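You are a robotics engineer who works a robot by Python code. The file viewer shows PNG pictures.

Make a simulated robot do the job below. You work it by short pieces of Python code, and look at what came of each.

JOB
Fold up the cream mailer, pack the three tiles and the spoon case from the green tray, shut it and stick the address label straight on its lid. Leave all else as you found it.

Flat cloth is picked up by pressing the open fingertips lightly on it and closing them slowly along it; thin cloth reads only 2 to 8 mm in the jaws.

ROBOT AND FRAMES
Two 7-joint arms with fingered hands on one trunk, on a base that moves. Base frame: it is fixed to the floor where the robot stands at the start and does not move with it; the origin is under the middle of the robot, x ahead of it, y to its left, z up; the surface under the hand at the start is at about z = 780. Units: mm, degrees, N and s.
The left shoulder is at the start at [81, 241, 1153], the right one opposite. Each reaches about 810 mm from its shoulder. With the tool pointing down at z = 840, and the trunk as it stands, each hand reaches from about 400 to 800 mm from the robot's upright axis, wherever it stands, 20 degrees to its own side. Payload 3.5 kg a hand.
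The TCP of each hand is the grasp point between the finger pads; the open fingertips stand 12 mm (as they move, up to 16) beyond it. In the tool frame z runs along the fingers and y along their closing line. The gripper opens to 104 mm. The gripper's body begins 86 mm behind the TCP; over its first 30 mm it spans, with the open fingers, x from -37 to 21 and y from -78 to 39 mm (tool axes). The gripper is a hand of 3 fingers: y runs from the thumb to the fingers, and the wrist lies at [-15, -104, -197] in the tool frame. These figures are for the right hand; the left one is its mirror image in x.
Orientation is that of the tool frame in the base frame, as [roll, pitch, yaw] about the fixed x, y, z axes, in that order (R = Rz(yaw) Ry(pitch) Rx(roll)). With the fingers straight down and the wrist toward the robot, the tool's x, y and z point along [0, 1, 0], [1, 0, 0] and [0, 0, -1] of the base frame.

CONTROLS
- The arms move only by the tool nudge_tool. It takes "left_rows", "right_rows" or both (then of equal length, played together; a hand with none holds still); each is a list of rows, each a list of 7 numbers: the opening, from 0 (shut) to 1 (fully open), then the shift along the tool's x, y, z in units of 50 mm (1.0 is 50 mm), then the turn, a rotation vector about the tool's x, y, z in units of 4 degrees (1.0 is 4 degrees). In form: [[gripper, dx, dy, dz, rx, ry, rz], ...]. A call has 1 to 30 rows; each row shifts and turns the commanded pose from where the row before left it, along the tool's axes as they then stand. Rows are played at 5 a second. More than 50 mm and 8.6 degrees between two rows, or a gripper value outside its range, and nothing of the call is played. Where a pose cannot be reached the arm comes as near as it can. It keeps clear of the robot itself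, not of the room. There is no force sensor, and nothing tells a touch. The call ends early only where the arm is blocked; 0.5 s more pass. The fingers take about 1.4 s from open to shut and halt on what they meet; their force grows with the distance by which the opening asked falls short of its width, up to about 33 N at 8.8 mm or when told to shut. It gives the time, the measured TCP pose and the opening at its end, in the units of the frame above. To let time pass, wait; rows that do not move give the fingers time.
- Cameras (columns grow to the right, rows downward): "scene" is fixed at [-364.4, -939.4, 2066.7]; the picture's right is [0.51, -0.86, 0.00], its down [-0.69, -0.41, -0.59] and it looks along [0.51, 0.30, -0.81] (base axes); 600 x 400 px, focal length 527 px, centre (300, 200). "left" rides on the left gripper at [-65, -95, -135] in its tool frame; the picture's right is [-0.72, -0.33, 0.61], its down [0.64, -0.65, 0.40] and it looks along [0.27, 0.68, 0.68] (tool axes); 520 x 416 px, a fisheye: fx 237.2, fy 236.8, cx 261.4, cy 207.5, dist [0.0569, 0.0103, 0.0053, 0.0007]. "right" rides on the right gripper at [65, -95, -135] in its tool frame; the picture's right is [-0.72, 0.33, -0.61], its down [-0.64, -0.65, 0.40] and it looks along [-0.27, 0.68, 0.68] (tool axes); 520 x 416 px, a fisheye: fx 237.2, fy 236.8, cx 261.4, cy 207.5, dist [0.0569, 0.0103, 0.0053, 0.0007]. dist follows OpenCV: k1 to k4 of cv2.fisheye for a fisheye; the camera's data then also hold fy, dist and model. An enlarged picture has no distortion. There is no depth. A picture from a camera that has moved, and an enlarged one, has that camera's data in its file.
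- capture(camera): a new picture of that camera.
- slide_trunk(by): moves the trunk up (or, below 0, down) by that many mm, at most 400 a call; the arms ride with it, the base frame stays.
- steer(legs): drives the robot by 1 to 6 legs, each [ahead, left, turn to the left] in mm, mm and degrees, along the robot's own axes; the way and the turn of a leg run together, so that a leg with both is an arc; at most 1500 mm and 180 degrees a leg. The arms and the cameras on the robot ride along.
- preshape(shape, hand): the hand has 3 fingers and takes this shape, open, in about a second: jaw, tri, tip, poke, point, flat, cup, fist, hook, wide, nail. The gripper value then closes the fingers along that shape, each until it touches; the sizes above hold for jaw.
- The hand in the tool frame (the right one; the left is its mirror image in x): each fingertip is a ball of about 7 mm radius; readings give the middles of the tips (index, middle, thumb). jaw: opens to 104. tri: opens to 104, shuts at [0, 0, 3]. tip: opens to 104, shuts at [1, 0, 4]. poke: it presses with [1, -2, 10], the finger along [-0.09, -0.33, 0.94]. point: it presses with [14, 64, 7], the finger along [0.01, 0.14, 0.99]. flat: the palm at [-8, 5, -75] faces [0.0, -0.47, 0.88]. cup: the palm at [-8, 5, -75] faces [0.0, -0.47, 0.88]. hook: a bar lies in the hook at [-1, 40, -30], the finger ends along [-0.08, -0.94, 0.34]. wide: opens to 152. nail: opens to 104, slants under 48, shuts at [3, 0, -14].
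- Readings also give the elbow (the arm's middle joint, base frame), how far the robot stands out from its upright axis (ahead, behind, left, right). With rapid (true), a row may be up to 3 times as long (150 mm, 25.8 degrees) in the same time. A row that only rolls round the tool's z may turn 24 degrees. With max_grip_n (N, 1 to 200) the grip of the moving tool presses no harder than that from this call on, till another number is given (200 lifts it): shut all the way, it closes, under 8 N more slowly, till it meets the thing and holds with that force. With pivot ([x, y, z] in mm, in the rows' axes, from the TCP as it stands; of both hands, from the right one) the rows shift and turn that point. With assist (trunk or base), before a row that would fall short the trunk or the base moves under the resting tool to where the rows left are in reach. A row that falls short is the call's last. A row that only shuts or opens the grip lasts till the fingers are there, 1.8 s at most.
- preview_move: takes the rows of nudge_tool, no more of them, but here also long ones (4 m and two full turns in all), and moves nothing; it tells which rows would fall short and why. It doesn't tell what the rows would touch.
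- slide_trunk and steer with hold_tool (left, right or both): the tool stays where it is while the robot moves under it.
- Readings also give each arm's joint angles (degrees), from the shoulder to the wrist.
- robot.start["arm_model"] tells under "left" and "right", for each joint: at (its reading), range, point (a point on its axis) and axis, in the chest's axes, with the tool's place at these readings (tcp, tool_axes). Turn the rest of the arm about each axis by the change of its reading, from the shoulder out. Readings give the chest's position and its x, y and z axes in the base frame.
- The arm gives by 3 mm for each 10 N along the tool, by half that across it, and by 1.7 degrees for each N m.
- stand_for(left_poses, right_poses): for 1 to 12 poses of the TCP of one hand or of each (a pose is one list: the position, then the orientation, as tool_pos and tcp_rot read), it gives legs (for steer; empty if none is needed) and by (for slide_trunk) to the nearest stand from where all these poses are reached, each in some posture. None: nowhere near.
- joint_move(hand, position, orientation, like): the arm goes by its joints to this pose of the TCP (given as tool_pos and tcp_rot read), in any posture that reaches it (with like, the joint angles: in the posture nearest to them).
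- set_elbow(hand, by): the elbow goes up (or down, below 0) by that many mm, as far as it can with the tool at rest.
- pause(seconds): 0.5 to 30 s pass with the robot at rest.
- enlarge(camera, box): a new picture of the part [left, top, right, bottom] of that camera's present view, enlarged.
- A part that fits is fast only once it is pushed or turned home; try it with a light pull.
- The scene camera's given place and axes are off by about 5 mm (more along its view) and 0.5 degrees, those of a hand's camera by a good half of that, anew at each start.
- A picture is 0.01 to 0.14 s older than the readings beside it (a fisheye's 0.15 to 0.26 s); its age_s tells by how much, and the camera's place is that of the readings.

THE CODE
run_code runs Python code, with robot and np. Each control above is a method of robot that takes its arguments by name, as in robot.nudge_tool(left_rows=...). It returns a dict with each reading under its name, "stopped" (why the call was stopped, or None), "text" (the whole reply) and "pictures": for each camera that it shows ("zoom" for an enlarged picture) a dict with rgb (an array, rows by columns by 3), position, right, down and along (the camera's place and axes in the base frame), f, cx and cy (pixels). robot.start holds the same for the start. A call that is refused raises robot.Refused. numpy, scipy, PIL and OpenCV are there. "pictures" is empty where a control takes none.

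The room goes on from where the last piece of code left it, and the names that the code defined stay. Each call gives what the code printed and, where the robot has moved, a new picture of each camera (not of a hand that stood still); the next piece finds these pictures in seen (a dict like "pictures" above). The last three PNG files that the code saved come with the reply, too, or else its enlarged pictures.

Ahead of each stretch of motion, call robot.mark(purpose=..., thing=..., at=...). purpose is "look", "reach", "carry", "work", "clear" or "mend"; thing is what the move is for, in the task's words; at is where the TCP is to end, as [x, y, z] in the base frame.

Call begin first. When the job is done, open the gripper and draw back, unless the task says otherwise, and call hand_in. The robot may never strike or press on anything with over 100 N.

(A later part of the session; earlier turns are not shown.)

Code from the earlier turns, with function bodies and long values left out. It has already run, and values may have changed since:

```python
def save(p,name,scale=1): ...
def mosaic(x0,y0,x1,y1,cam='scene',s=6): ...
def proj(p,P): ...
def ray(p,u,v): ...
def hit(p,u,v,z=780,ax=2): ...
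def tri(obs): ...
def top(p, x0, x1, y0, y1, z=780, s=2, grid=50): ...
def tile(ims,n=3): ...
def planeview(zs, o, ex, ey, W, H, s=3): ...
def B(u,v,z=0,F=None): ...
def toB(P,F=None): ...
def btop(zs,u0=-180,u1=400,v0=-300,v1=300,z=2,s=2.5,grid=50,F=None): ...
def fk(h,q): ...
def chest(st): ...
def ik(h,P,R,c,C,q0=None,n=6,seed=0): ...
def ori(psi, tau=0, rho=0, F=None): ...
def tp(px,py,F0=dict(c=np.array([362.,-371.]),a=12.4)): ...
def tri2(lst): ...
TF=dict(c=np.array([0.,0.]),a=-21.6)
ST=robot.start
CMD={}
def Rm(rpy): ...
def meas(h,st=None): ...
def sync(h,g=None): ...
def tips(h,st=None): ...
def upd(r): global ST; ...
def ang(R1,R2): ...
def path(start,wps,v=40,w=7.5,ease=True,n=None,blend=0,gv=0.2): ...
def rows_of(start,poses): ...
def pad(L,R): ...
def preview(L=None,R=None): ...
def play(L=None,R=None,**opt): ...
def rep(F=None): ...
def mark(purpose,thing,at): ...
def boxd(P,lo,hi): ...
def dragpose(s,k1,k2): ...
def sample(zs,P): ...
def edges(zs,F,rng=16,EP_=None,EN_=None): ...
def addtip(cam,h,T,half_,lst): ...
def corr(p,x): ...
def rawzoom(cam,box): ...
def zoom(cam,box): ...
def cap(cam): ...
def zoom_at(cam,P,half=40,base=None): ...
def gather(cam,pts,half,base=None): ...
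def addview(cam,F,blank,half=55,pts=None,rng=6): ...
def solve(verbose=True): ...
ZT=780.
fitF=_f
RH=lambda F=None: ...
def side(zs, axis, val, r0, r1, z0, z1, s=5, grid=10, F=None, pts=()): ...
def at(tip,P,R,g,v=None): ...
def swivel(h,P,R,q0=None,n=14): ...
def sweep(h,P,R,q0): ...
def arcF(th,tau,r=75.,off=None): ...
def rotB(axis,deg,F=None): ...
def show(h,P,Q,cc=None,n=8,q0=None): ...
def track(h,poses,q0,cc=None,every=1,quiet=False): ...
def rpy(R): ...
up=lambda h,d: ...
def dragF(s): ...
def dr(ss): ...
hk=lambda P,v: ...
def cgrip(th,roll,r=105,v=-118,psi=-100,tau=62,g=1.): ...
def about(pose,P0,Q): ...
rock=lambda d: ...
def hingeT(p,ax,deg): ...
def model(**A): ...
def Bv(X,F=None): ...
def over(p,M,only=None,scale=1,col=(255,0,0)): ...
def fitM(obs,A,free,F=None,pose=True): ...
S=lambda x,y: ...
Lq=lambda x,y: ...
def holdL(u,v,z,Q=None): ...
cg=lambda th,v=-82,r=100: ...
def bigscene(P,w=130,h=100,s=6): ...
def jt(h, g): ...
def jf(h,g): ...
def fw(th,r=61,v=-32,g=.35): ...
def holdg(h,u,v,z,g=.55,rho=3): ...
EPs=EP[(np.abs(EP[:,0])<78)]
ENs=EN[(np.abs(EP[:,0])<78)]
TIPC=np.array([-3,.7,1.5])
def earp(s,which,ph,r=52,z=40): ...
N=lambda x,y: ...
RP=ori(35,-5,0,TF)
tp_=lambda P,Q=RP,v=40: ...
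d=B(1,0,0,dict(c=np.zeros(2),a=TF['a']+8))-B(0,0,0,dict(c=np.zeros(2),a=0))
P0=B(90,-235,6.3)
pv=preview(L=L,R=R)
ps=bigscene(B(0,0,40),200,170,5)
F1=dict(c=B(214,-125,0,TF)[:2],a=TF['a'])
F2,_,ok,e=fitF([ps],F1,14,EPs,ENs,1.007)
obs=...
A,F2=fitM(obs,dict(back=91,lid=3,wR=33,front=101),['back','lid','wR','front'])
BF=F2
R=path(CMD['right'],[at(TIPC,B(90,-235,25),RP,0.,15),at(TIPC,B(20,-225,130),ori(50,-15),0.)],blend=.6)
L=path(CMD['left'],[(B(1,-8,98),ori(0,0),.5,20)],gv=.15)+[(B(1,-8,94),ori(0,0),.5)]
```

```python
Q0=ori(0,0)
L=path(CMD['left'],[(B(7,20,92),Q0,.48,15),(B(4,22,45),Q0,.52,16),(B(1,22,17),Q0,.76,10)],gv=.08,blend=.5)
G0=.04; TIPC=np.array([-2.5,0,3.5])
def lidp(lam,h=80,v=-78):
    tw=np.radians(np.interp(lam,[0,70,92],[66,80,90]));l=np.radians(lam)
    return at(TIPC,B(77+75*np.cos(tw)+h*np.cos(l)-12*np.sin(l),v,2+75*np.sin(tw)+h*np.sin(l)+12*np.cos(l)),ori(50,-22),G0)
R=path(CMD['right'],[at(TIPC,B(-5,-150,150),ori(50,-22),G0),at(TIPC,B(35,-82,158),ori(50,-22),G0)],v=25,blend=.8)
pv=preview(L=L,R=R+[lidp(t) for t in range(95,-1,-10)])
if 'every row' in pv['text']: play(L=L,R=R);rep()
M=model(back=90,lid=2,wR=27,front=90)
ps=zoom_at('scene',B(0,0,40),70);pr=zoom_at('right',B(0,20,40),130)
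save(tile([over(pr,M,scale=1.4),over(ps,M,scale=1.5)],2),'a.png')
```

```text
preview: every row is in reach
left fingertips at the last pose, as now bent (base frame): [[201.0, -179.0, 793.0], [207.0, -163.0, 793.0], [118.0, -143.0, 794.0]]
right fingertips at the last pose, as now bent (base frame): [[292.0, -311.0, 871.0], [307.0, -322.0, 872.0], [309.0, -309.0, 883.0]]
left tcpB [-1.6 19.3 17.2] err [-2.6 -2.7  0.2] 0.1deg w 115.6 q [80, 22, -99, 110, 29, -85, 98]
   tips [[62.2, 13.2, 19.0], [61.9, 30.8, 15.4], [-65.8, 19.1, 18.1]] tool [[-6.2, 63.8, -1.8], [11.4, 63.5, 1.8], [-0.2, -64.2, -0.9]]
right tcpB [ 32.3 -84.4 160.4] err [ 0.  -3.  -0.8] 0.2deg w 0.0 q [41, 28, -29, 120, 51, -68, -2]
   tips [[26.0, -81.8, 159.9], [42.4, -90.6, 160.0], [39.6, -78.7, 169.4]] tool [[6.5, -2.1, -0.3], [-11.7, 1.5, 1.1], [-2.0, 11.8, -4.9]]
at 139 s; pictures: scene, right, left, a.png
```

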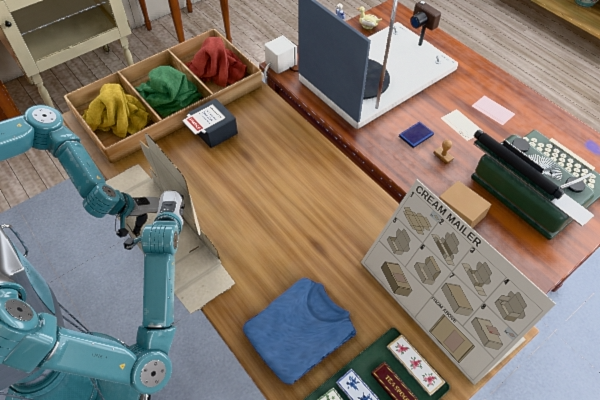

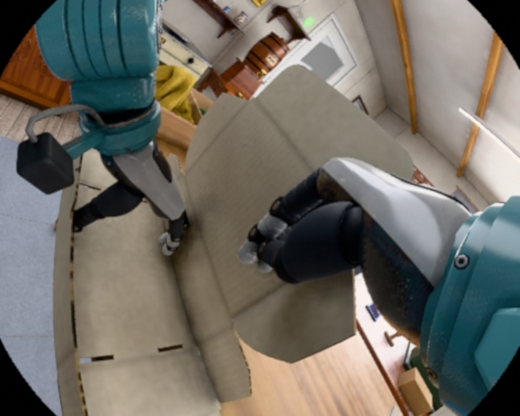

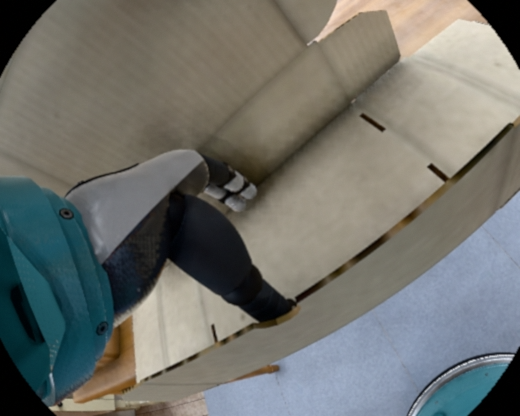

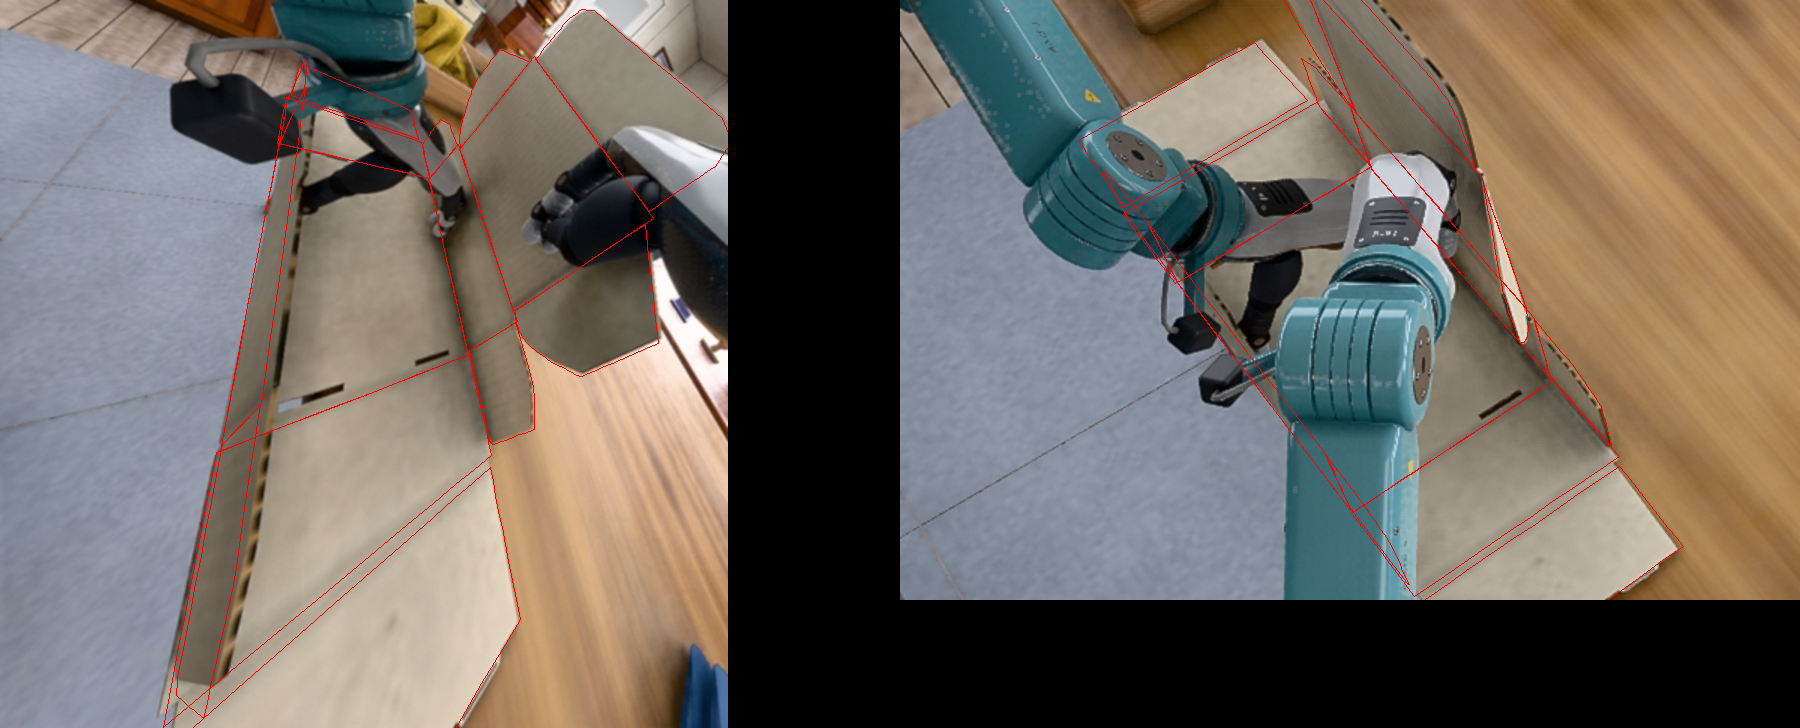

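```python
Q1=ori(0,-2.5)
L=[(B(0,22,12),ori(0,-1.2),.79),(B(0,22,7),Q1,.82),(B(0,22,3),Q1,.82),(B(0,22,1.5),Q1,.82)]
G0=.07
c_=CMD['right']
R=[(c_[0],c_[1],.25)]*3+[lidp(104)]+[lidp(t) for t in (97,88,78,68,58,48,38,28,19,11,5,2)]
mark('work','cream mailer lid',R[-1][0]);play(L=L,R=R);rep()
M=model(back=68,lid=-66,wR=27,front=92)
ps=zoom_at('scene',B(80,0,40),85);pl=zoom_at('left',B(0,-100,40),110)
save(tile([over(pl,M,scale=1.4),over(ps,M,scale=1.5)],2),'a.png')
```

```text
left tcpB [-1.8 19.3  6.5] err [-1.8 -2.7  5. ] 0.6deg w 123.4 q [78, 21, -100, 110, 26, -85, 99]
   tips [[66.2, 13.2, 12.1], [68.0, 30.1, 11.3], [-71.6, 19.0, 8.3]] tool [[-6.0, 68.1, -3.4], [10.9, 69.9, -2.4], [-0.3, -69.7, -4.1]]
right tcpB [182.3 -79.9  89. ] err [-1.5 -2.5  0.2] 0.2deg w 7.2 q [56, 15, -32, 72, 62, -53, -32]
   tips [[185.1, -66.7, 89.4], [198.8, -78.4, 88.7], [176.4, -87.2, 82.2]] tool [[6.3, 11.2, 4.1], [-11.7, 10.8, 4.7], [-0.2, -11.2, 2.8]]
at 143 s; pictures: scene, right, left, a.png
```

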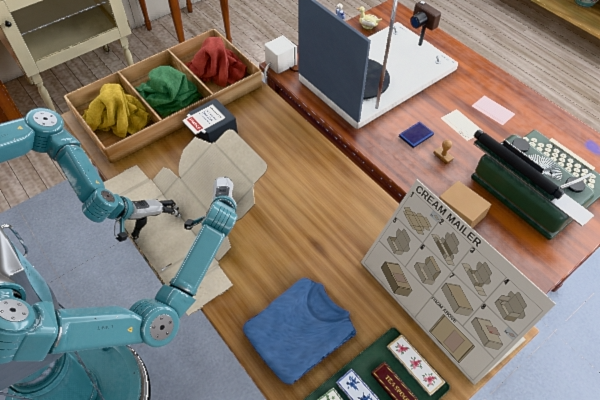

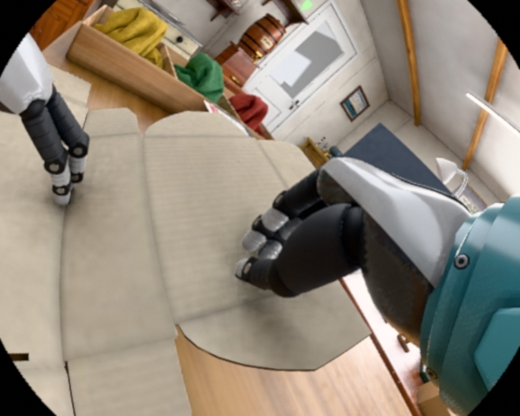

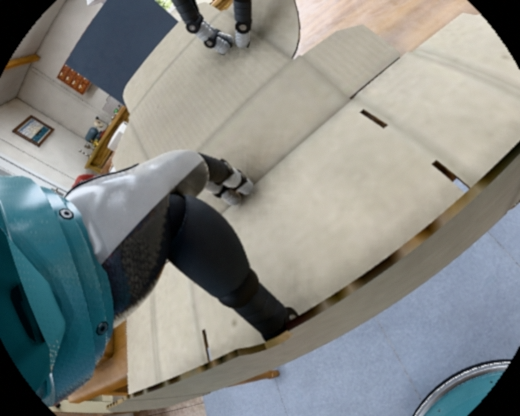

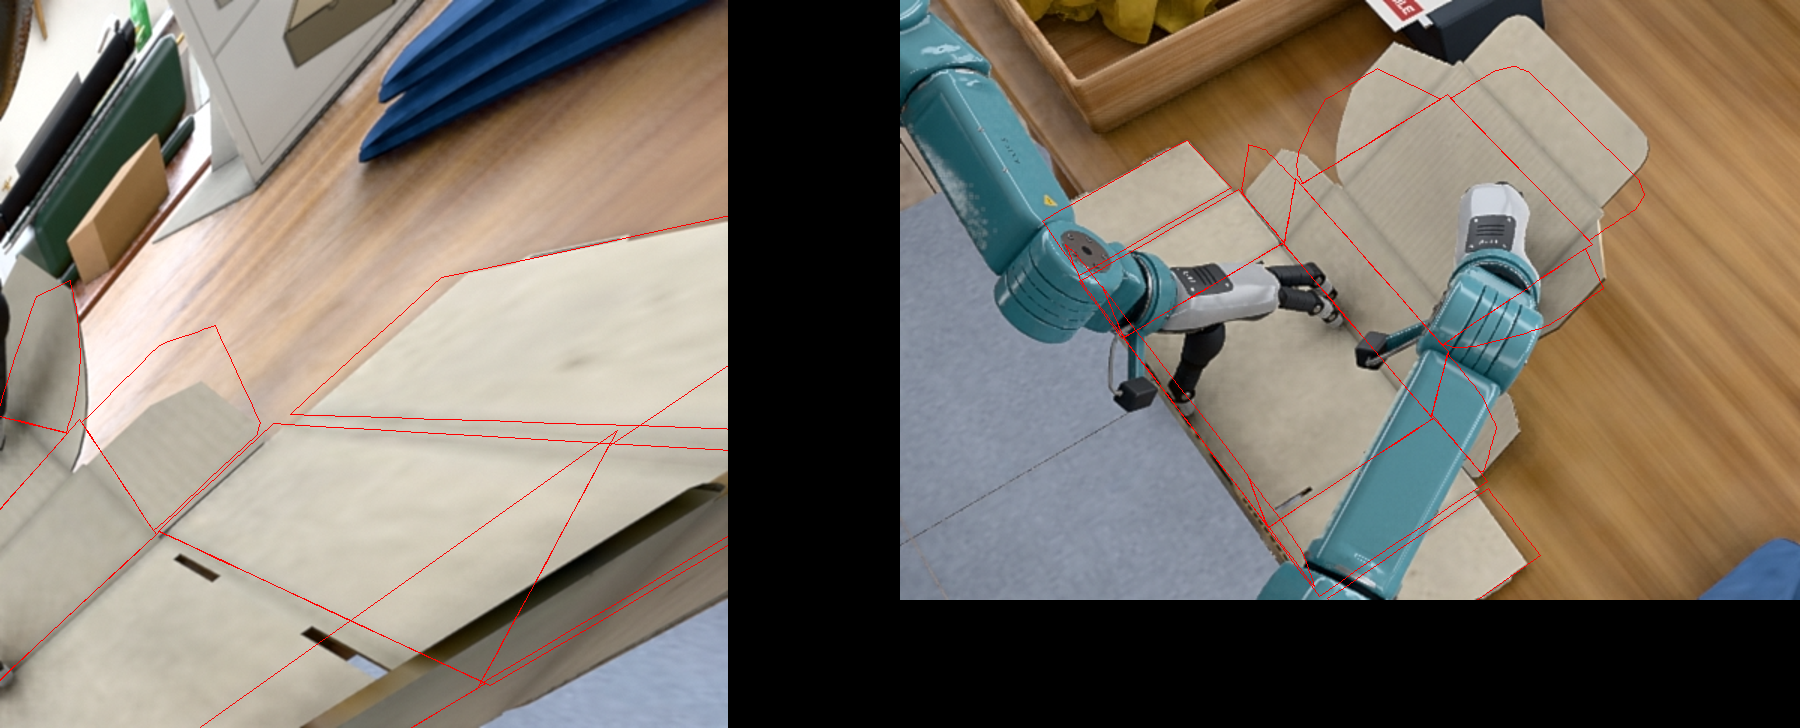

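```python
S=lambda x,y:np.array([x-900,y])/1.5
obs=[(ps,'iL',2,S(1186,143)),(ps,'iR',2,S(1526,566)),(ps,'sR',2,S(1474,480)),(ps,'sL',2,S(1240,189)),(ps,'lid',1,S(1602,210)),(ps,'wL',6,S(1394,43)),(ps,'ebR',3,S(1520,430)),(ps,'ebL',3,S(1284,150)),(ps,'lid',3,S(1337,184))]
A,F2=fitM(obs,dict(back=35,lid=-5,wR=27,front=92),['back','lid']);BF=F2
def sheetp(th,r=135,v=-78,off=14):
    t=np.radians(th);return at(TIPC,B(77+r*np.cos(t)-off*np.sin(t),v,2+r*np.sin(t)+off*np.cos(t)),ori(50,-22),G0)
R=path(CMD['right'],[sheetp(t) for t in (45,60,75,88)],v=24)
play(R=R);rep()
M=model(back=75,lid=-2,wR=27,front=90)
ps=zoom_at('scene',B(40,0,60),85);pl=zoom_at('left',B(0,-100,40),110)
save(tile([over(pl,M,scale=1.4),over(ps,M,scale=1.5)],2),'a.png')
```

```text
pose [-5.4  3.1] -1.3 {'back': 29.7, 'lid': -0.5, 'wR': 27, 'front': 92} res [4.2 3.1 5.5 3.1 2.8 0.7 0.9 3.7 5.6]
left tcpB [ 3.1 16.2  6.5] err [-1.8 -2.8  5. ] 0.5deg w 123.5 q [78, 21, -100, 110, 25, -85, 99]
   tips [[71.2, 11.6, 12.3], [72.7, 28.6, 11.4], [-66.6, 14.3, 8.2]] tool [[-6.0, 68.1, -3.4], [10.9, 69.9, -2.4], [-0.3, -69.7, -4.1]]
right tcpB [ 63.  -78.9 139. ] err [-2.  -1.5 -1.7] 0.3deg w 7.2 q [42, 26, -31, 113, 48, -64, -4]
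   tips [[65.9, -65.7, 139.4], [79.5, -77.5, 138.7], [57.1, -86.1, 132.2]] tool [[6.3, 11.2, 4.1], [-11.7, 10.8, 4.7], [-0.2, -11.2, 2.8]]
at 145 s; pictures: scene, right, a.png
```

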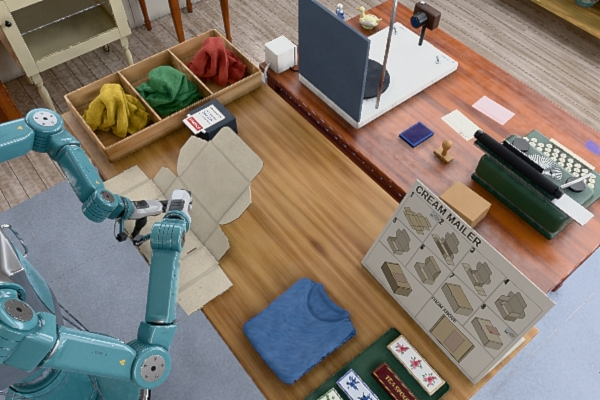

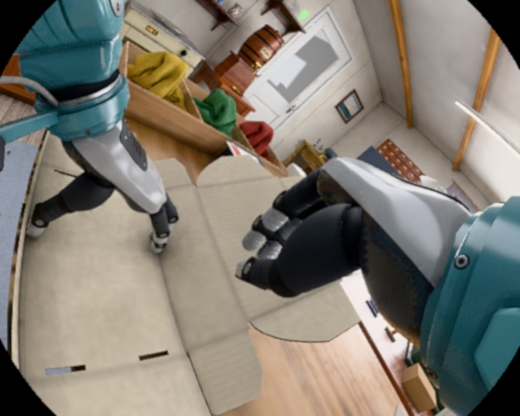

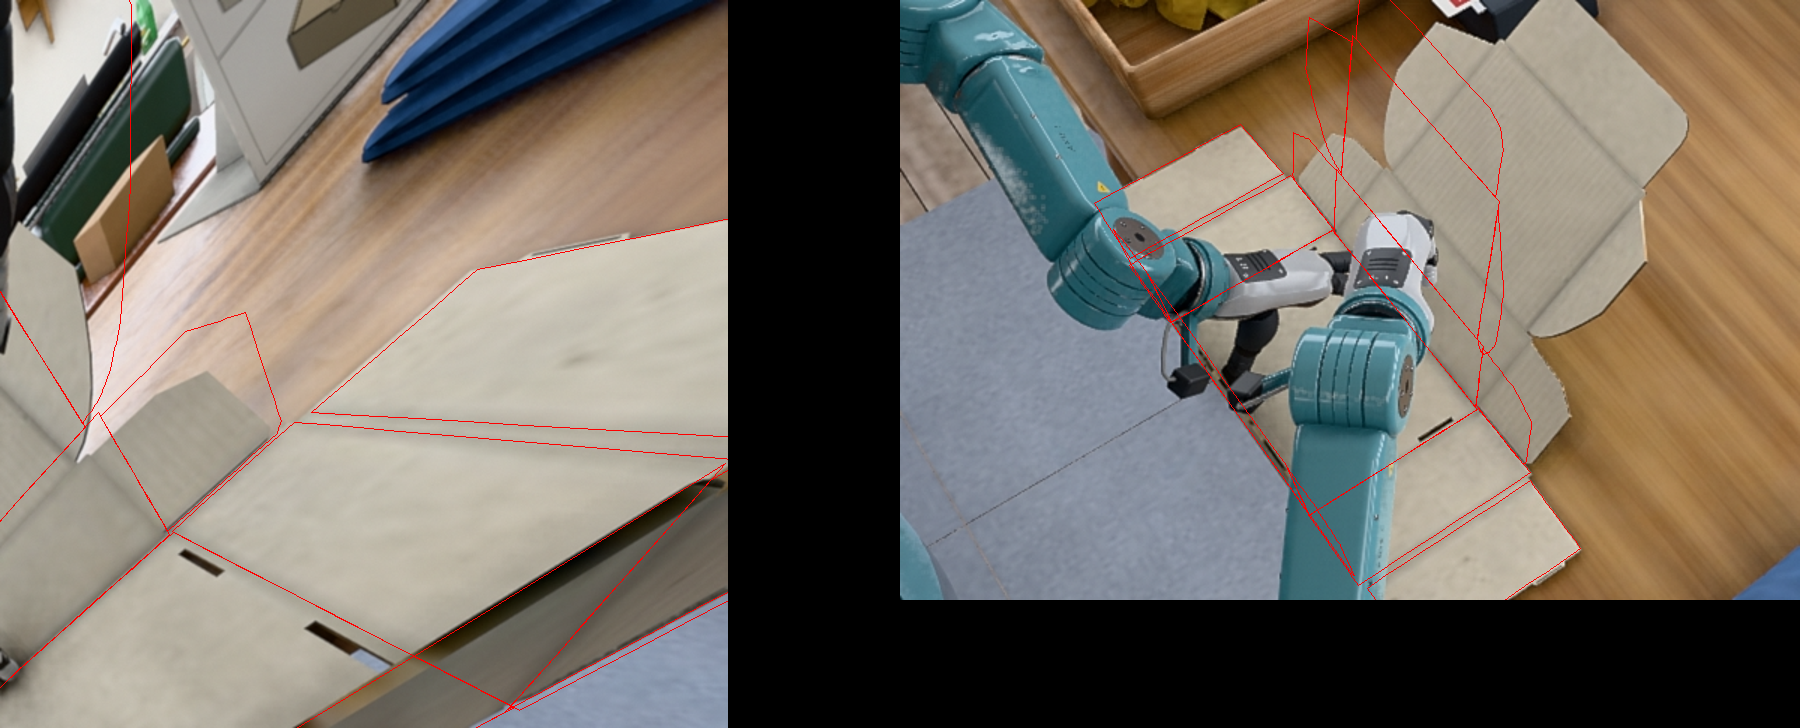

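```python
print(toB(B(0,0),TF),BF['a']-TF['a'])
WF=lambda g:np.array([2.5,76*g+7,3.5])
QS=ori(0,-10)
hs=lambda z,g=.49:at(WF(g),B(0,-8,z),QS,g)
L=path(CMD['left'],[(B(3,18,40),ori(0,-1),.66,18),(B(0,12,100),ori(0,-3),.55,25),hs(104),hs(18)+(22,),hs(4)+(7,)],blend=.5,gv=.1)
cg=lambda th,v=-82,r=102,tau=88,g=1.,roll=None:cgrip(th,min(th*.66,72) if roll is None else roll,r=r,v=v,psi=-93,tau=tau,g=g)
R=path(CMD['right'],[(B(70,-200,135),ori(0,15),.6),cg(24,v=-215),cg(22,v=-175),cg(22)+(25,)],blend=.8)
arc=[cg(t) for t in range(30,135,10)]
track('right',R+arc,ST['right_joint angles'],every=5)
pv=preview(L=L,R=R+arc)
mark('mend','cream mailer back wall',R[-1][0])
if 'every row' in pv['text']: play(L=L,R=R);rep()
M=model(back=33,lid=0,wR=27,front=95)
ps=zoom_at('scene',B(40,0,30),85);pl=zoom_at('left',B(-50,0,30),130)
save(tile([over(pl,M,scale=1.4),over(ps,M,scale=1.5)],2),'a.png')
```

```text
[ 203.71793875 -105.2495557     0.        ] 0.5439221447247782
0 [43, 25, -31, 114, 47, -67, -1] 0.0 [ -10. -484.  149.]
5 [51, 23, -31, 111, 36, -96, 25] 0.0 [  23. -475.  173.]
10 [57, 20, -25, 93, 36, -110, 40] 0.0 [  48. -458.  194.]
15 [57, 16, -9, 73, 44, -107, 53] 0.0 [  52. -445.  193.]
20 [56, 13, 5, 57, 50, -100, 68] 0.0 [  50. -439.  188.]
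25 [52, 4, 9, 58, 50, -93, 83] 0.0 [  41. -392.  167.]
30 [42, -3, 6, 79, 48, -89, 84] 0.0 [   1. -358.  130.]
35 [15, -6, 7, 112, 56, -75, 60] 0.0 [-127. -344.   73.]
39 [-2, -8, 8, 118, 67, -67, 37] 0.0 [-217. -334.   71.]
preview: every row is in reach
left fingertips at the last pose, as now bent (base frame): [[163.0, -197.0, 795.0], [171.0, -182.0, 794.0], [38.0, -143.0, 772.0]]
right fingertips at the last pose, as now bent (base frame): [[98.0, -239.0, 887.0], [94.0, -236.0, 871.0], [77.0, -230.0, 888.0]]
left tcpB [-46.8 -11.4   6.1] err [-2.6 -0.9  6.3] 1.5deg w 75.7 q [76, 14, -109, 117, 12, -98, 111]
   tips [[-2.8, -17.4, 10.7], [-2.1, -0.1, 11.2], [-90.1, -12.0, -5.7]] tool [[-6.2, 44.0, 4.2], [11.1, 44.9, 3.9], [-0.4, -44.8, 3.0]]
right tcpB [160.6 -83.   88.6] err [-1.6  0.1 -0.7] 0.3deg w 102.1 q [51, 6, -7, 60, 60, -83, 91]
   tips [[181.8, -82.3, 33.3], [164.8, -80.7, 28.9], [145.5, -78.4, 146.1]] tool [[6.3, 58.8, 3.1], [-11.3, 58.7, 3.8], [-0.1, -59.6, 2.5]]
at 151 s; pictures: scene, right, left, a.png
```

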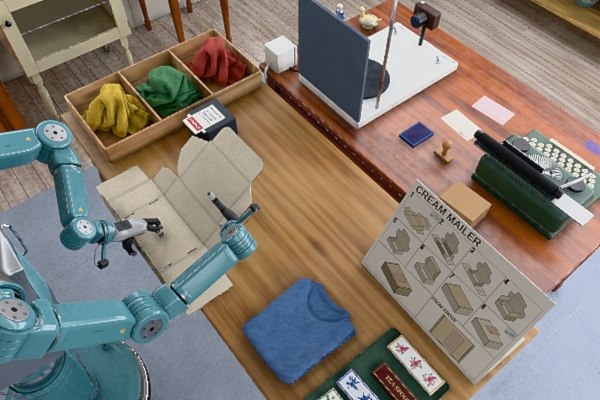

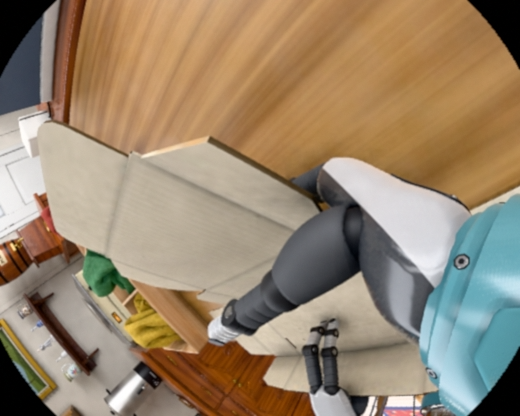

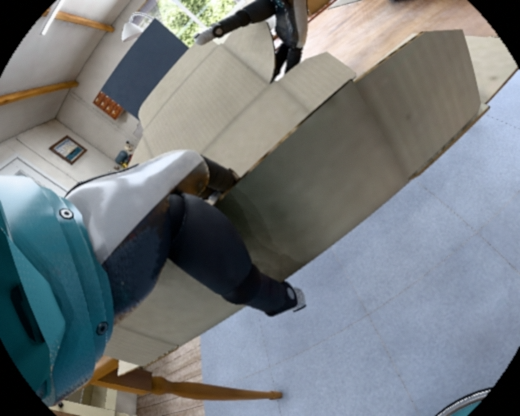

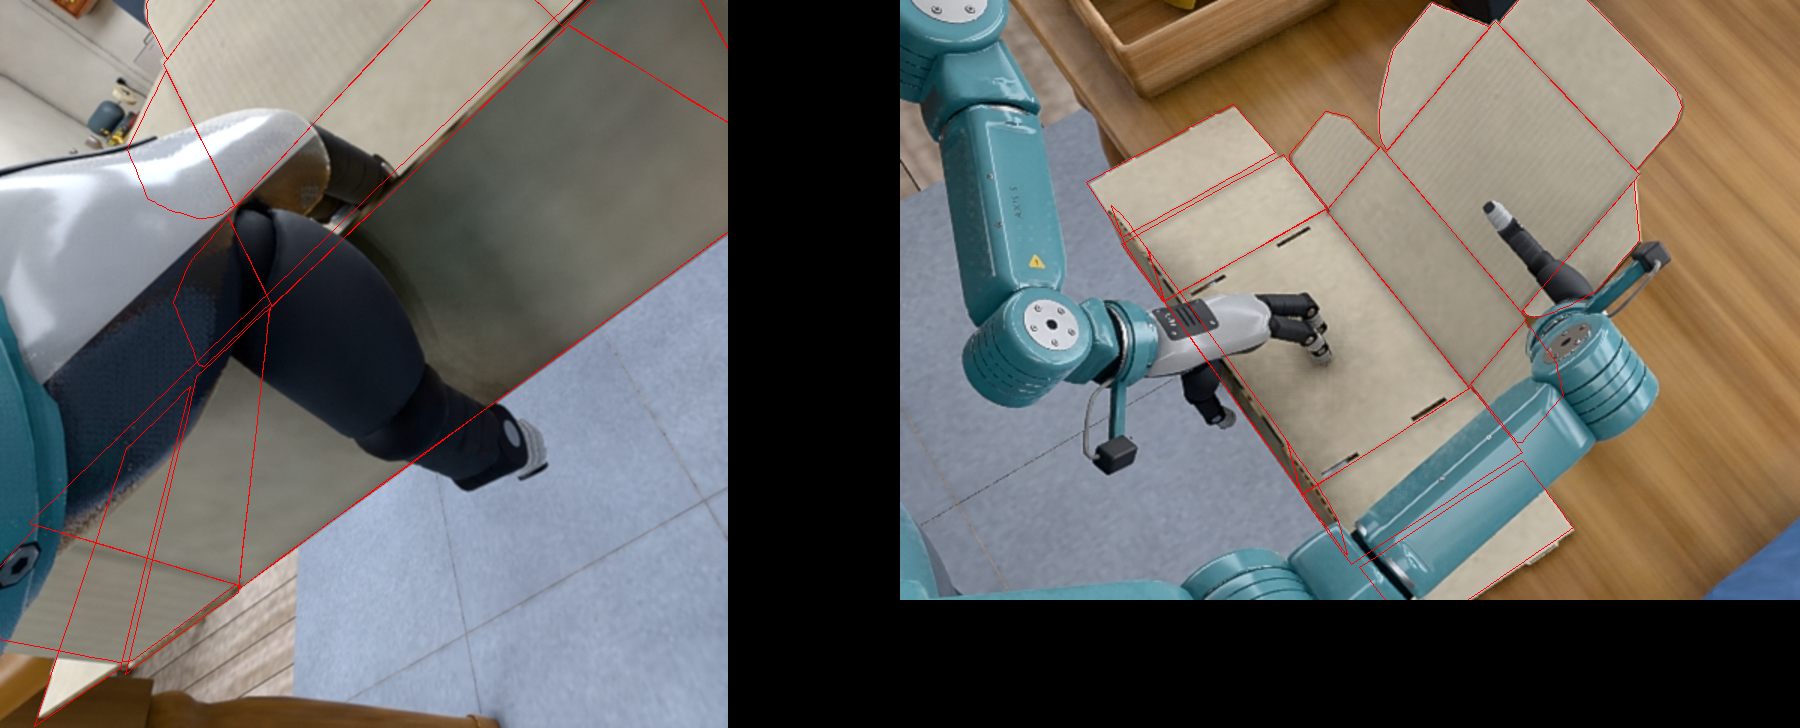

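```python
R=[cg(t) for t in (27,35,45,56,67,78,89,99,108,116,123,129,133,136)]
L=[hs(3.5,.47),hs(3,.445)]
mark('work','cream mailer back wall',R[-1][0]);play(L=L,R=R);rep()
M=model(back=132,lid=0,wR=20,front=95)
ps=zoom_at('scene',B(0,0,60),85);pr=zoom_at('right',B(20,-60,90),150)
save(tile([over(pr,M,scale=1.2),over(ps,M,scale=1.5)],2),'a.png')
```

```text
left tcpB [-44.1 -12.3   6.6] err [-3.3 -1.8  7.2] 1.3deg w 61.1 q [76, 14, -109, 116, 13, -97, 110]
   tips [[-8.1, -19.2, 10.0], [-8.4, -1.6, 10.5], [-82.0, -9.6, -3.3]] tool [[-6.7, 36.0, 3.7], [10.9, 35.7, 3.2], [2.5, -39.1, 2.3]]
right tcpB [-42.5 -86.2 100.6] err [ 3.4 -3.1  2.5] 1.8deg w 97.2 q [-4, 18, -10, 117, 79, -39, 42]
   tips [[13.7, -85.8, 90.3], [14.7, -86.0, 74.5], [-98.9, -82.0, 117.2]] tool [[5.9, 56.8, 3.3], [-9.0, 62.2, 2.4], [-0.2, -58.9, 1.6]]
at 154 s; pictures: scene, right, left, a.png
```

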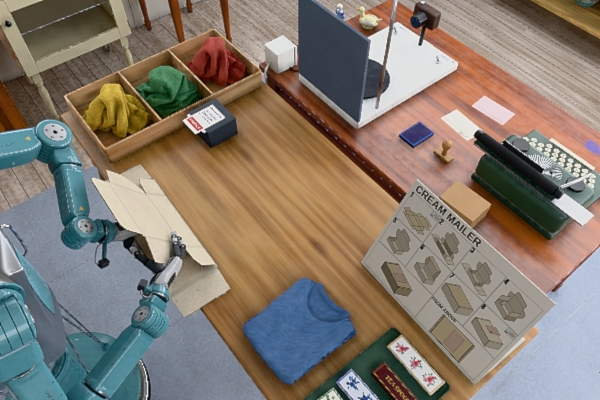

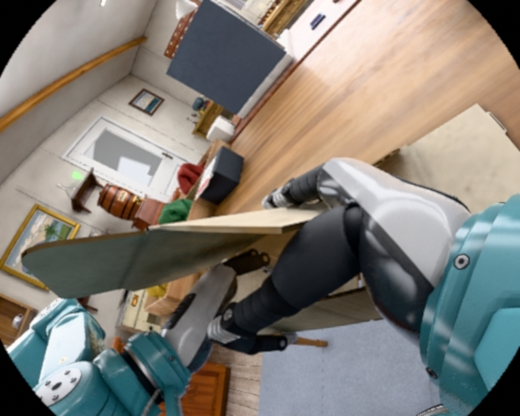

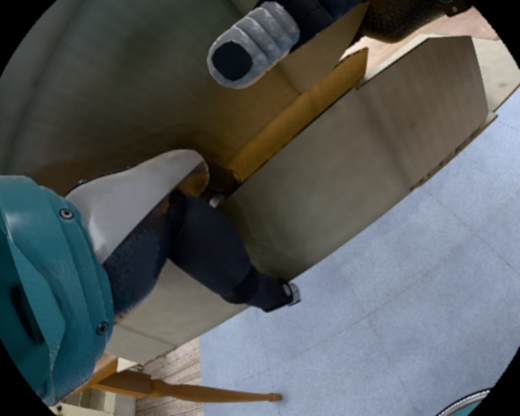

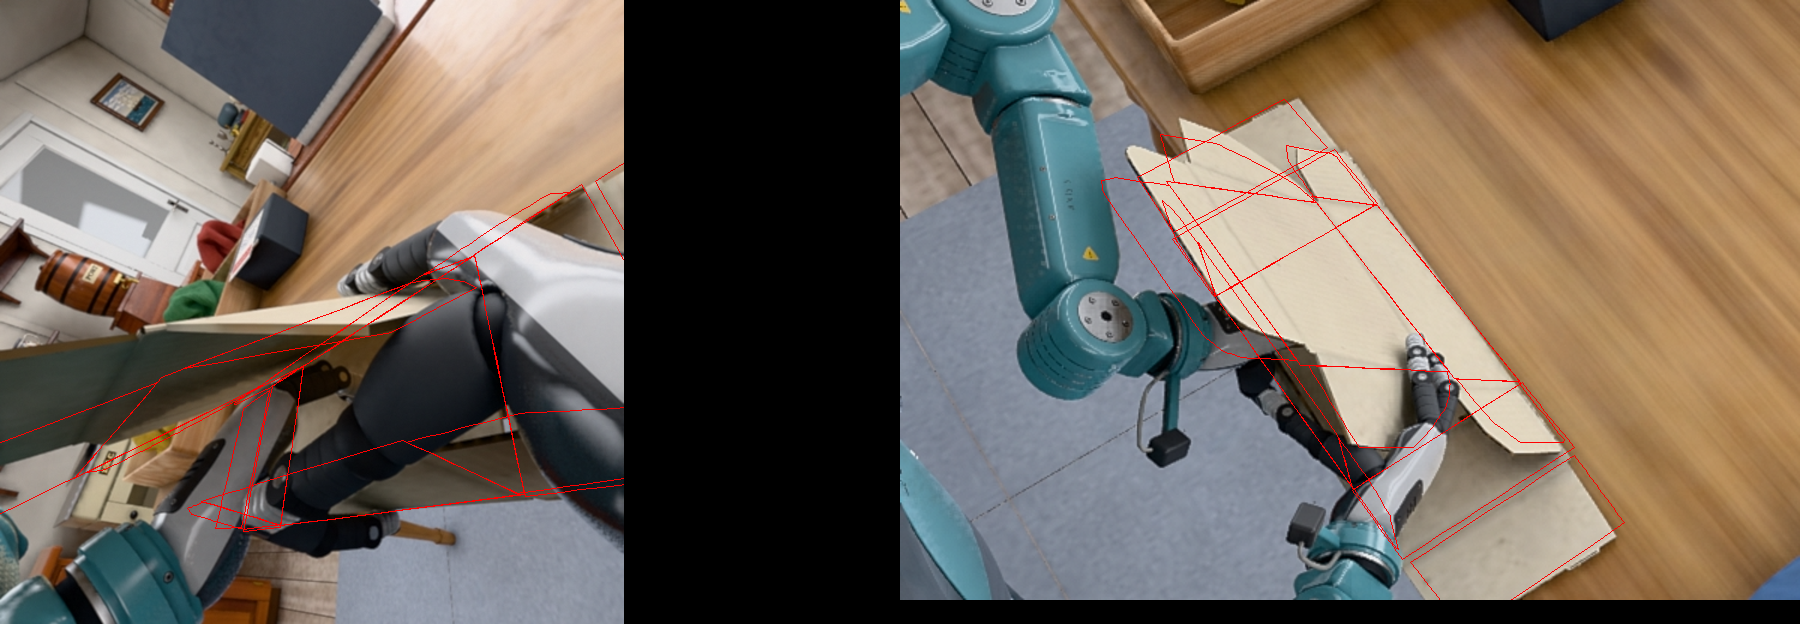

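```python
R=[cg(t,roll=72) for t in (138,138,134,127,119,111,103,96,90,85,82)]
play(R=R);rep()
BF=dict(c=BF['c'],a=BF['a']-2)
M=model(back=90,lid=0,wR=20,front=95)
ps=bigscene(B(20,0,60),170,190,5);pl=zoom_at('left',B(60,-110,100),80)
save(tile([over(ps,M),over(pl,M,scale=1.4)],2),'a.png')
```

```text
left tcpB [-44.1 -12.1   6.5] err [-3.3 -1.6  7.1] 1.3deg w 62.1 q [76, 14, -109, 116, 13, -97, 110]
   tips [[-7.3, -18.1, 9.9], [-9.6, -1.4, 10.9], [-82.1, -10.0, -3.9]] tool [[-5.9, 36.7, 3.9], [10.8, 34.6, 2.4], [2.0, -39.3, 2.8]]
right tcpB [ 43.6 -83.3 122.3] err [-0.4 -0.2  0.9] 0.4deg w 100.9 q [14, 16, -11, 105, 76, -43, 49]
   tips [[99.6, -82.2, 110.7], [96.7, -80.9, 93.5], [-12.5, -79.7, 140.2]] tool [[5.9, 56.8, 3.3], [-11.4, 59.3, 3.7], [-0.2, -58.9, 1.6]]
at 159 s; pictures: scene, right, a.png
```

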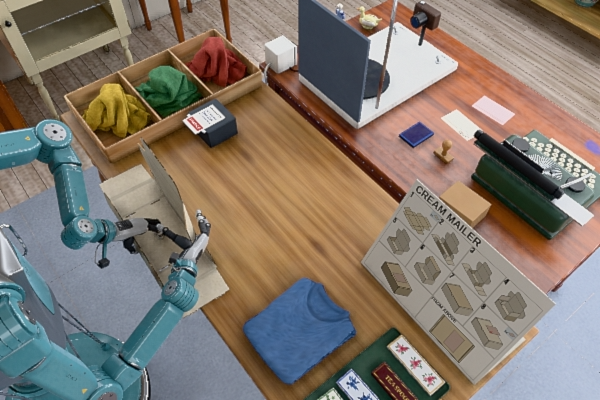

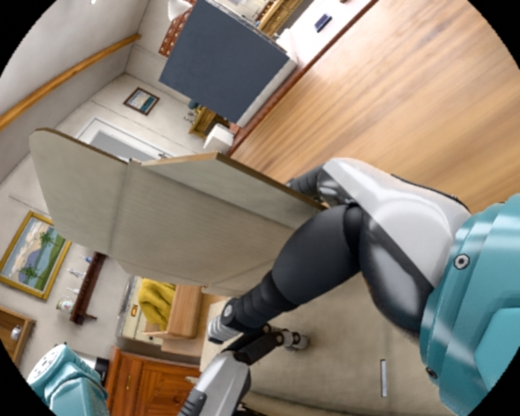

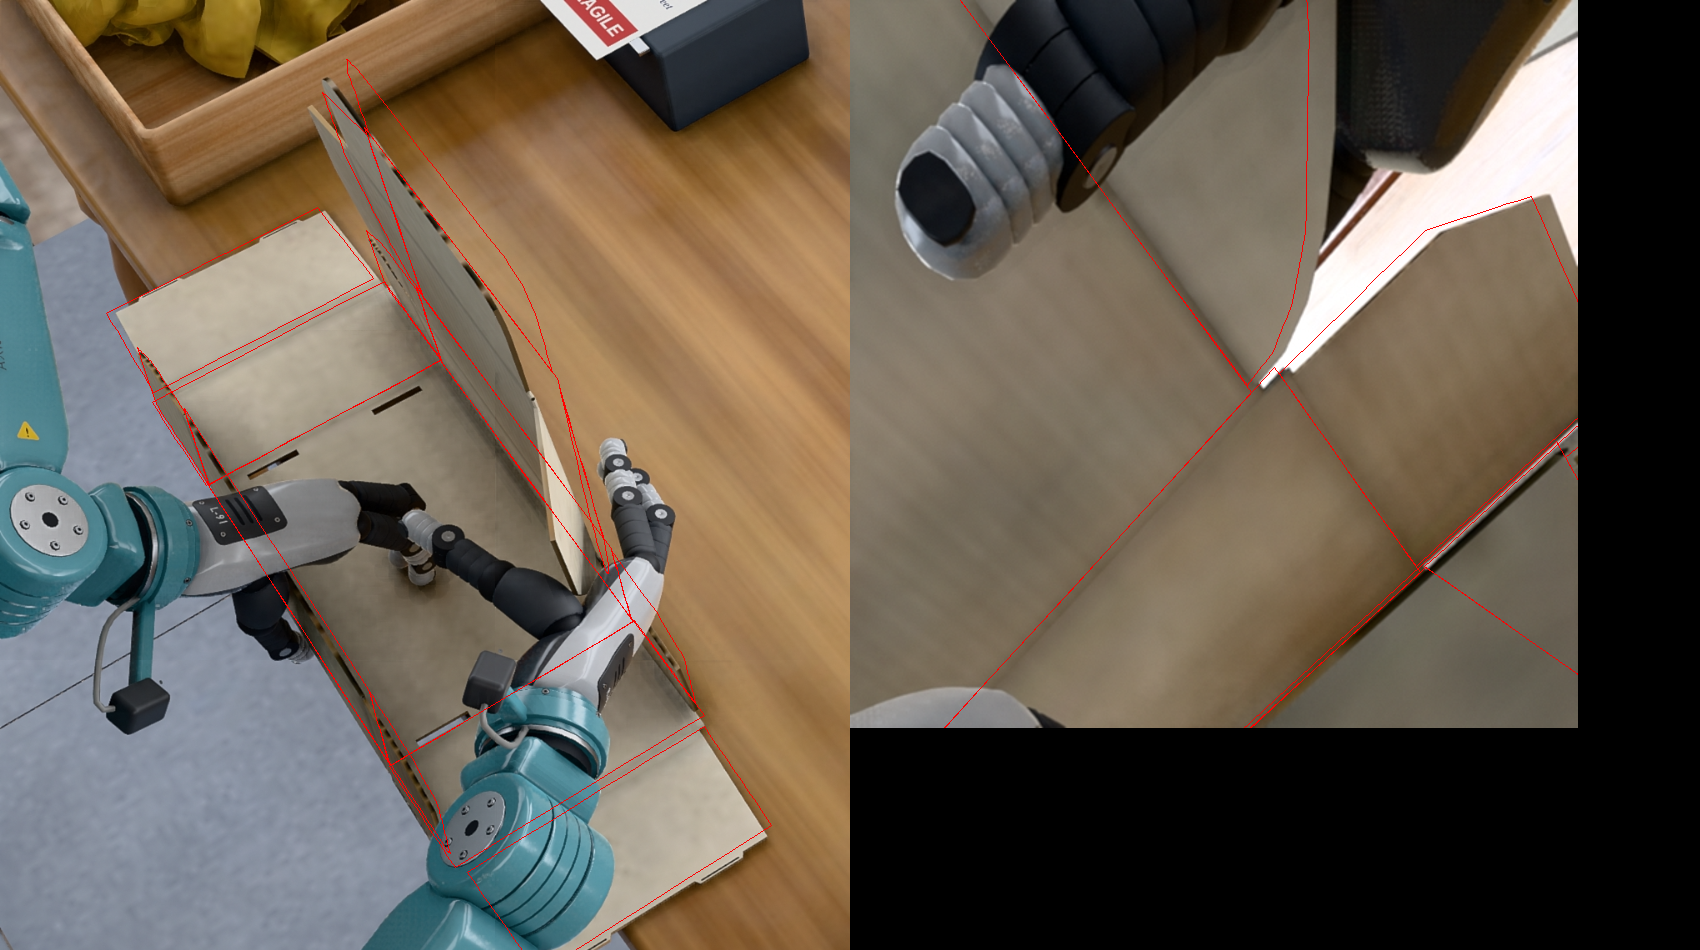

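```python
pr=zoom_at('right',B(60,-130,170),70)
obs=[(ps,'iL',2,N(325,211)),(ps,'iL',1,N(116,315)),(ps,'iR',2,N(766,835)),(ps,'sR',2,N(703,725)),(ps,'lid',1,N(530,396)),(ps,'wR',6,N(547,537)),(ps,'wR',5,N(580,594)),(ps,'ebR',3,N(684,679)),(ps,'wL',6,N(309,108)),(ps,'efL',3,N(139,350)),(ps,'ebL',3,N(370,237))]
A,F2=fitM(obs,dict(back=92,lid=3,wR=27,front=95),['back','lid','wR','front']);BF=F2
print(toB(B(0,0),TF),BF['a']-TF['a']);rep();M=model(**A)
save(tile([over(ps,M),over(pr,M,scale=1.4)],2),'a.png')
```

```text
pose [-1.  -3.7] -0.8 {'back': 91.6, 'lid': 3.3, 'wR': 26.7, 'front': 93.2} res [0.6 1.8 1.6 0.1 3.1 3.8 1.3 6.2 1.  0.4 0.9]
[ 202.65150498 -108.93531309    0.        ] -2.3000727034345125
left tcpB [-42.5 -10.5   6.5] err [-3.2 -1.7  7.1] 1.3deg w 62.1 q [76, 14, -109, 116, 13, -97, 110]
   tips [[-5.5, -14.7, 9.9], [-8.6, 1.9, 10.9], [-80.5, -10.3, -3.9]] tool [[-5.9, 36.7, 3.9], [10.8, 34.6, 2.4], [2.0, -39.3, 2.8]]
right tcpB [ 48.5 -77.3 122.3] err [-0.4 -0.2  0.9] 0.4deg w 100.9 q [14, 16, -11, 105, 76, -43, 49]
   tips [[104.4, -73.5, 110.7], [101.5, -72.3, 93.5], [-7.6, -76.5, 140.2]] tool [[5.9, 56.8, 3.3], [-11.4, 59.3, 3.7], [-0.2, -58.9, 1.6]]
at 159 s; pictures: a.png
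```

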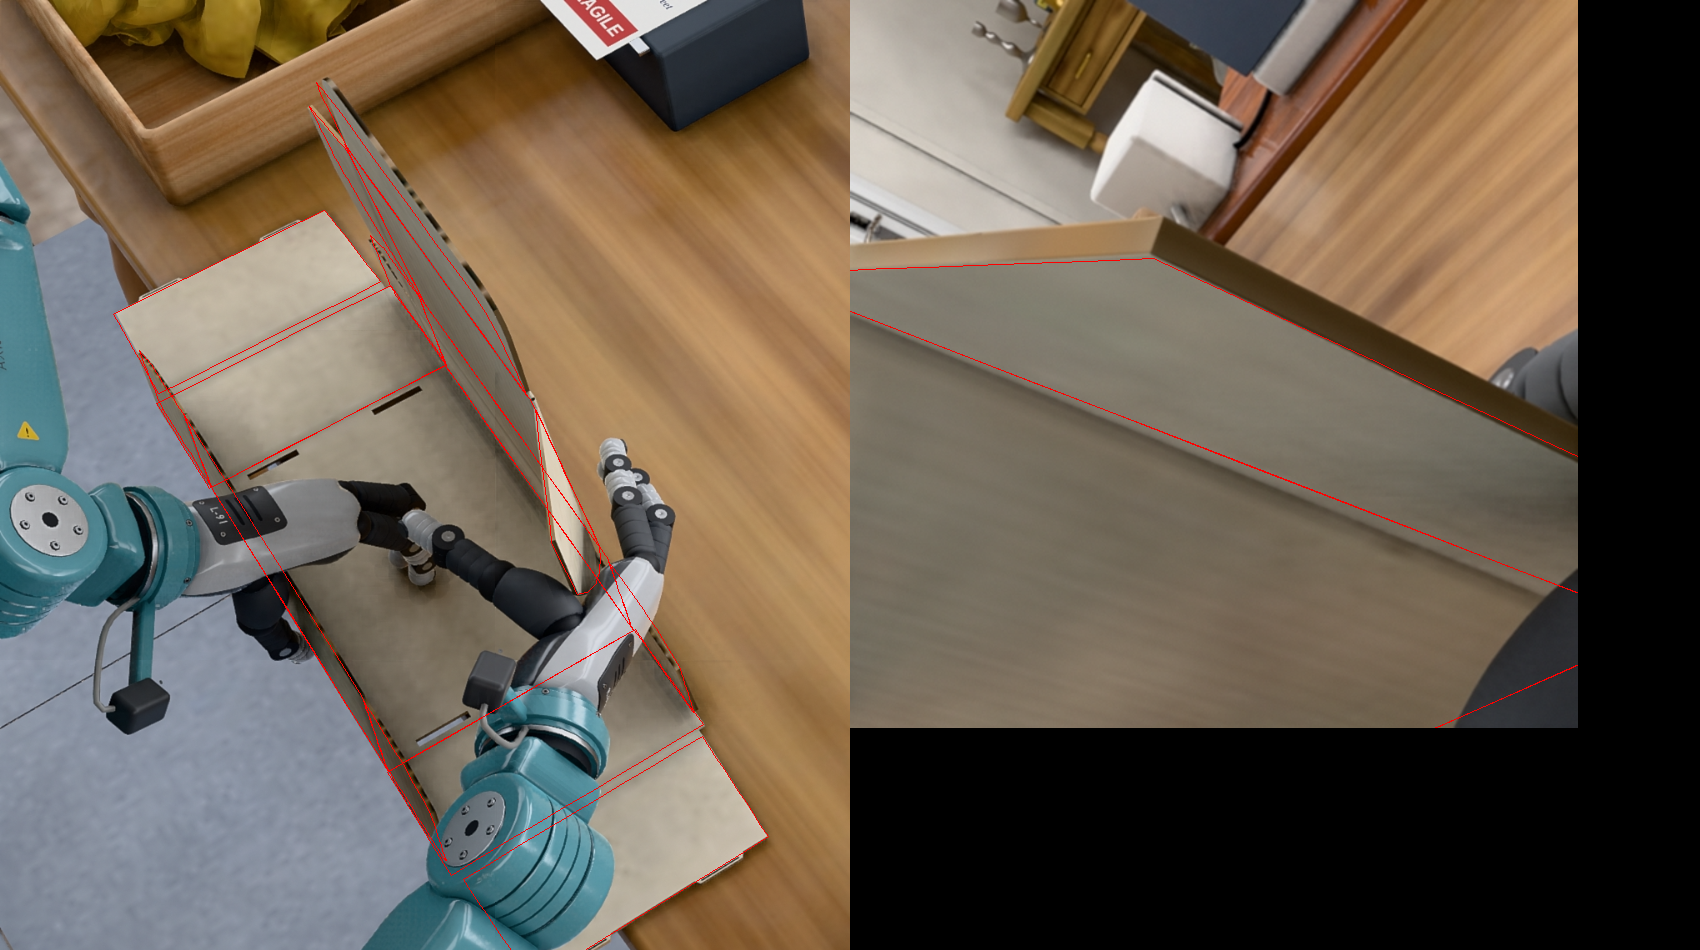

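```python
def lp(u,tau,g,v=-88,z=106,roll=87): return at(np.array([0,0,3.5]),B(u,v,z),rotB('v',-roll)@ori(-90,tau),g)
R=path(CMD['right'],[lp(70,90,.3),lp(80,92,.07),lp(81,112,.07)],v=10,w=5,gv=.13)
pv=preview(R=R)
mark('work','cream mailer lid wing',R[-1][0])
if 'every row' in pv['text']: play(R=R,max_grip_n=6);rep()
M=model(back=88,lid=2,wR=0,front=93)
ps=zoom_at('scene',B(70,-120,120),45);pr=zoom_at('right',B(70,-130,170),90);pl=zoom_at('left',B(60,-110,100),80)
save(tile([over(ps,M,scale=1.3),over(pr,M),over(pl,M)],3),'a.png')
```

```text
preview: every row is in reach
right fingertips at the last pose, as now bent (base frame): [[243.0, -292.0, 889.0], [245.0, -291.0, 872.0], [127.0, -289.0, 889.0]]
left tcpB [-41.8 -11.    6.4] err [-2.5 -2.2  7. ] 1.3deg w 62.2 q [76, 14, -109, 116, 13, -97, 110]
   tips [[-3.8, -15.0, 9.7], [-7.9, 1.7, 10.9], [-80.6, -11.6, -4.5]] tool [[-5.8, 37.7, 4.2], [11.0, 34.7, 2.4], [1.3, -40.1, 3.1]]
right tcpB [ 82.4 -91.8 106.1] err [ 0.1 -0.5  0.2] 0.4deg w 10.8 q [35, 14, -10, 66, 106, -68, 3]
   tips [[88.2, -86.5, 112.4], [87.2, -86.5, 95.1], [72.4, -94.7, 106.1]] tool [[6.6, 7.0, 2.9], [-10.8, 6.9, 2.9], [-0.5, -10.4, 1.0]]
at 163 s; pictures: scene, right
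```

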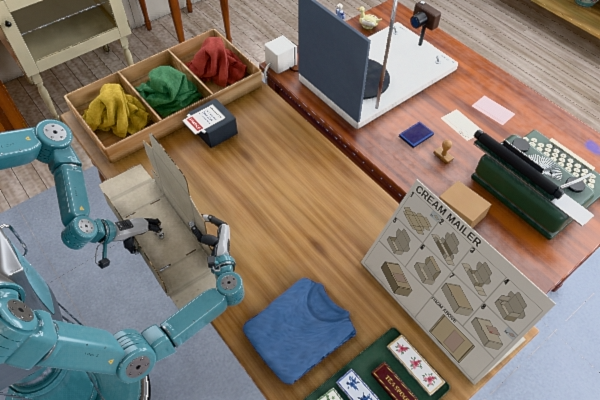

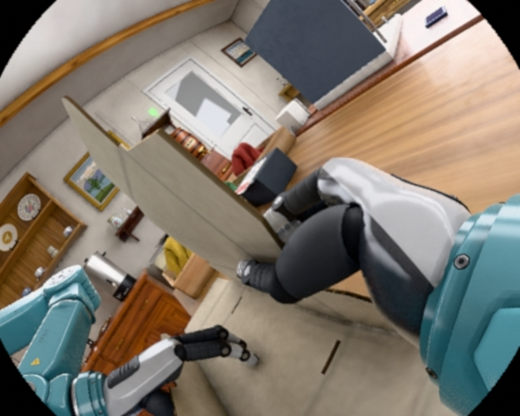

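```python
save(tile([over(ps,M,scale=1.3),over(pr,M),over(pl,M)],3),'b.png')
```

```text
at 163 s; pictures: none, as the robot has not moved
```

```python
save(tile([over(ps,M,scale=1.2),over(pr,M),over(pl,M)],2),'a.png')
```

```text
at 163 s; pictures: a.png
```

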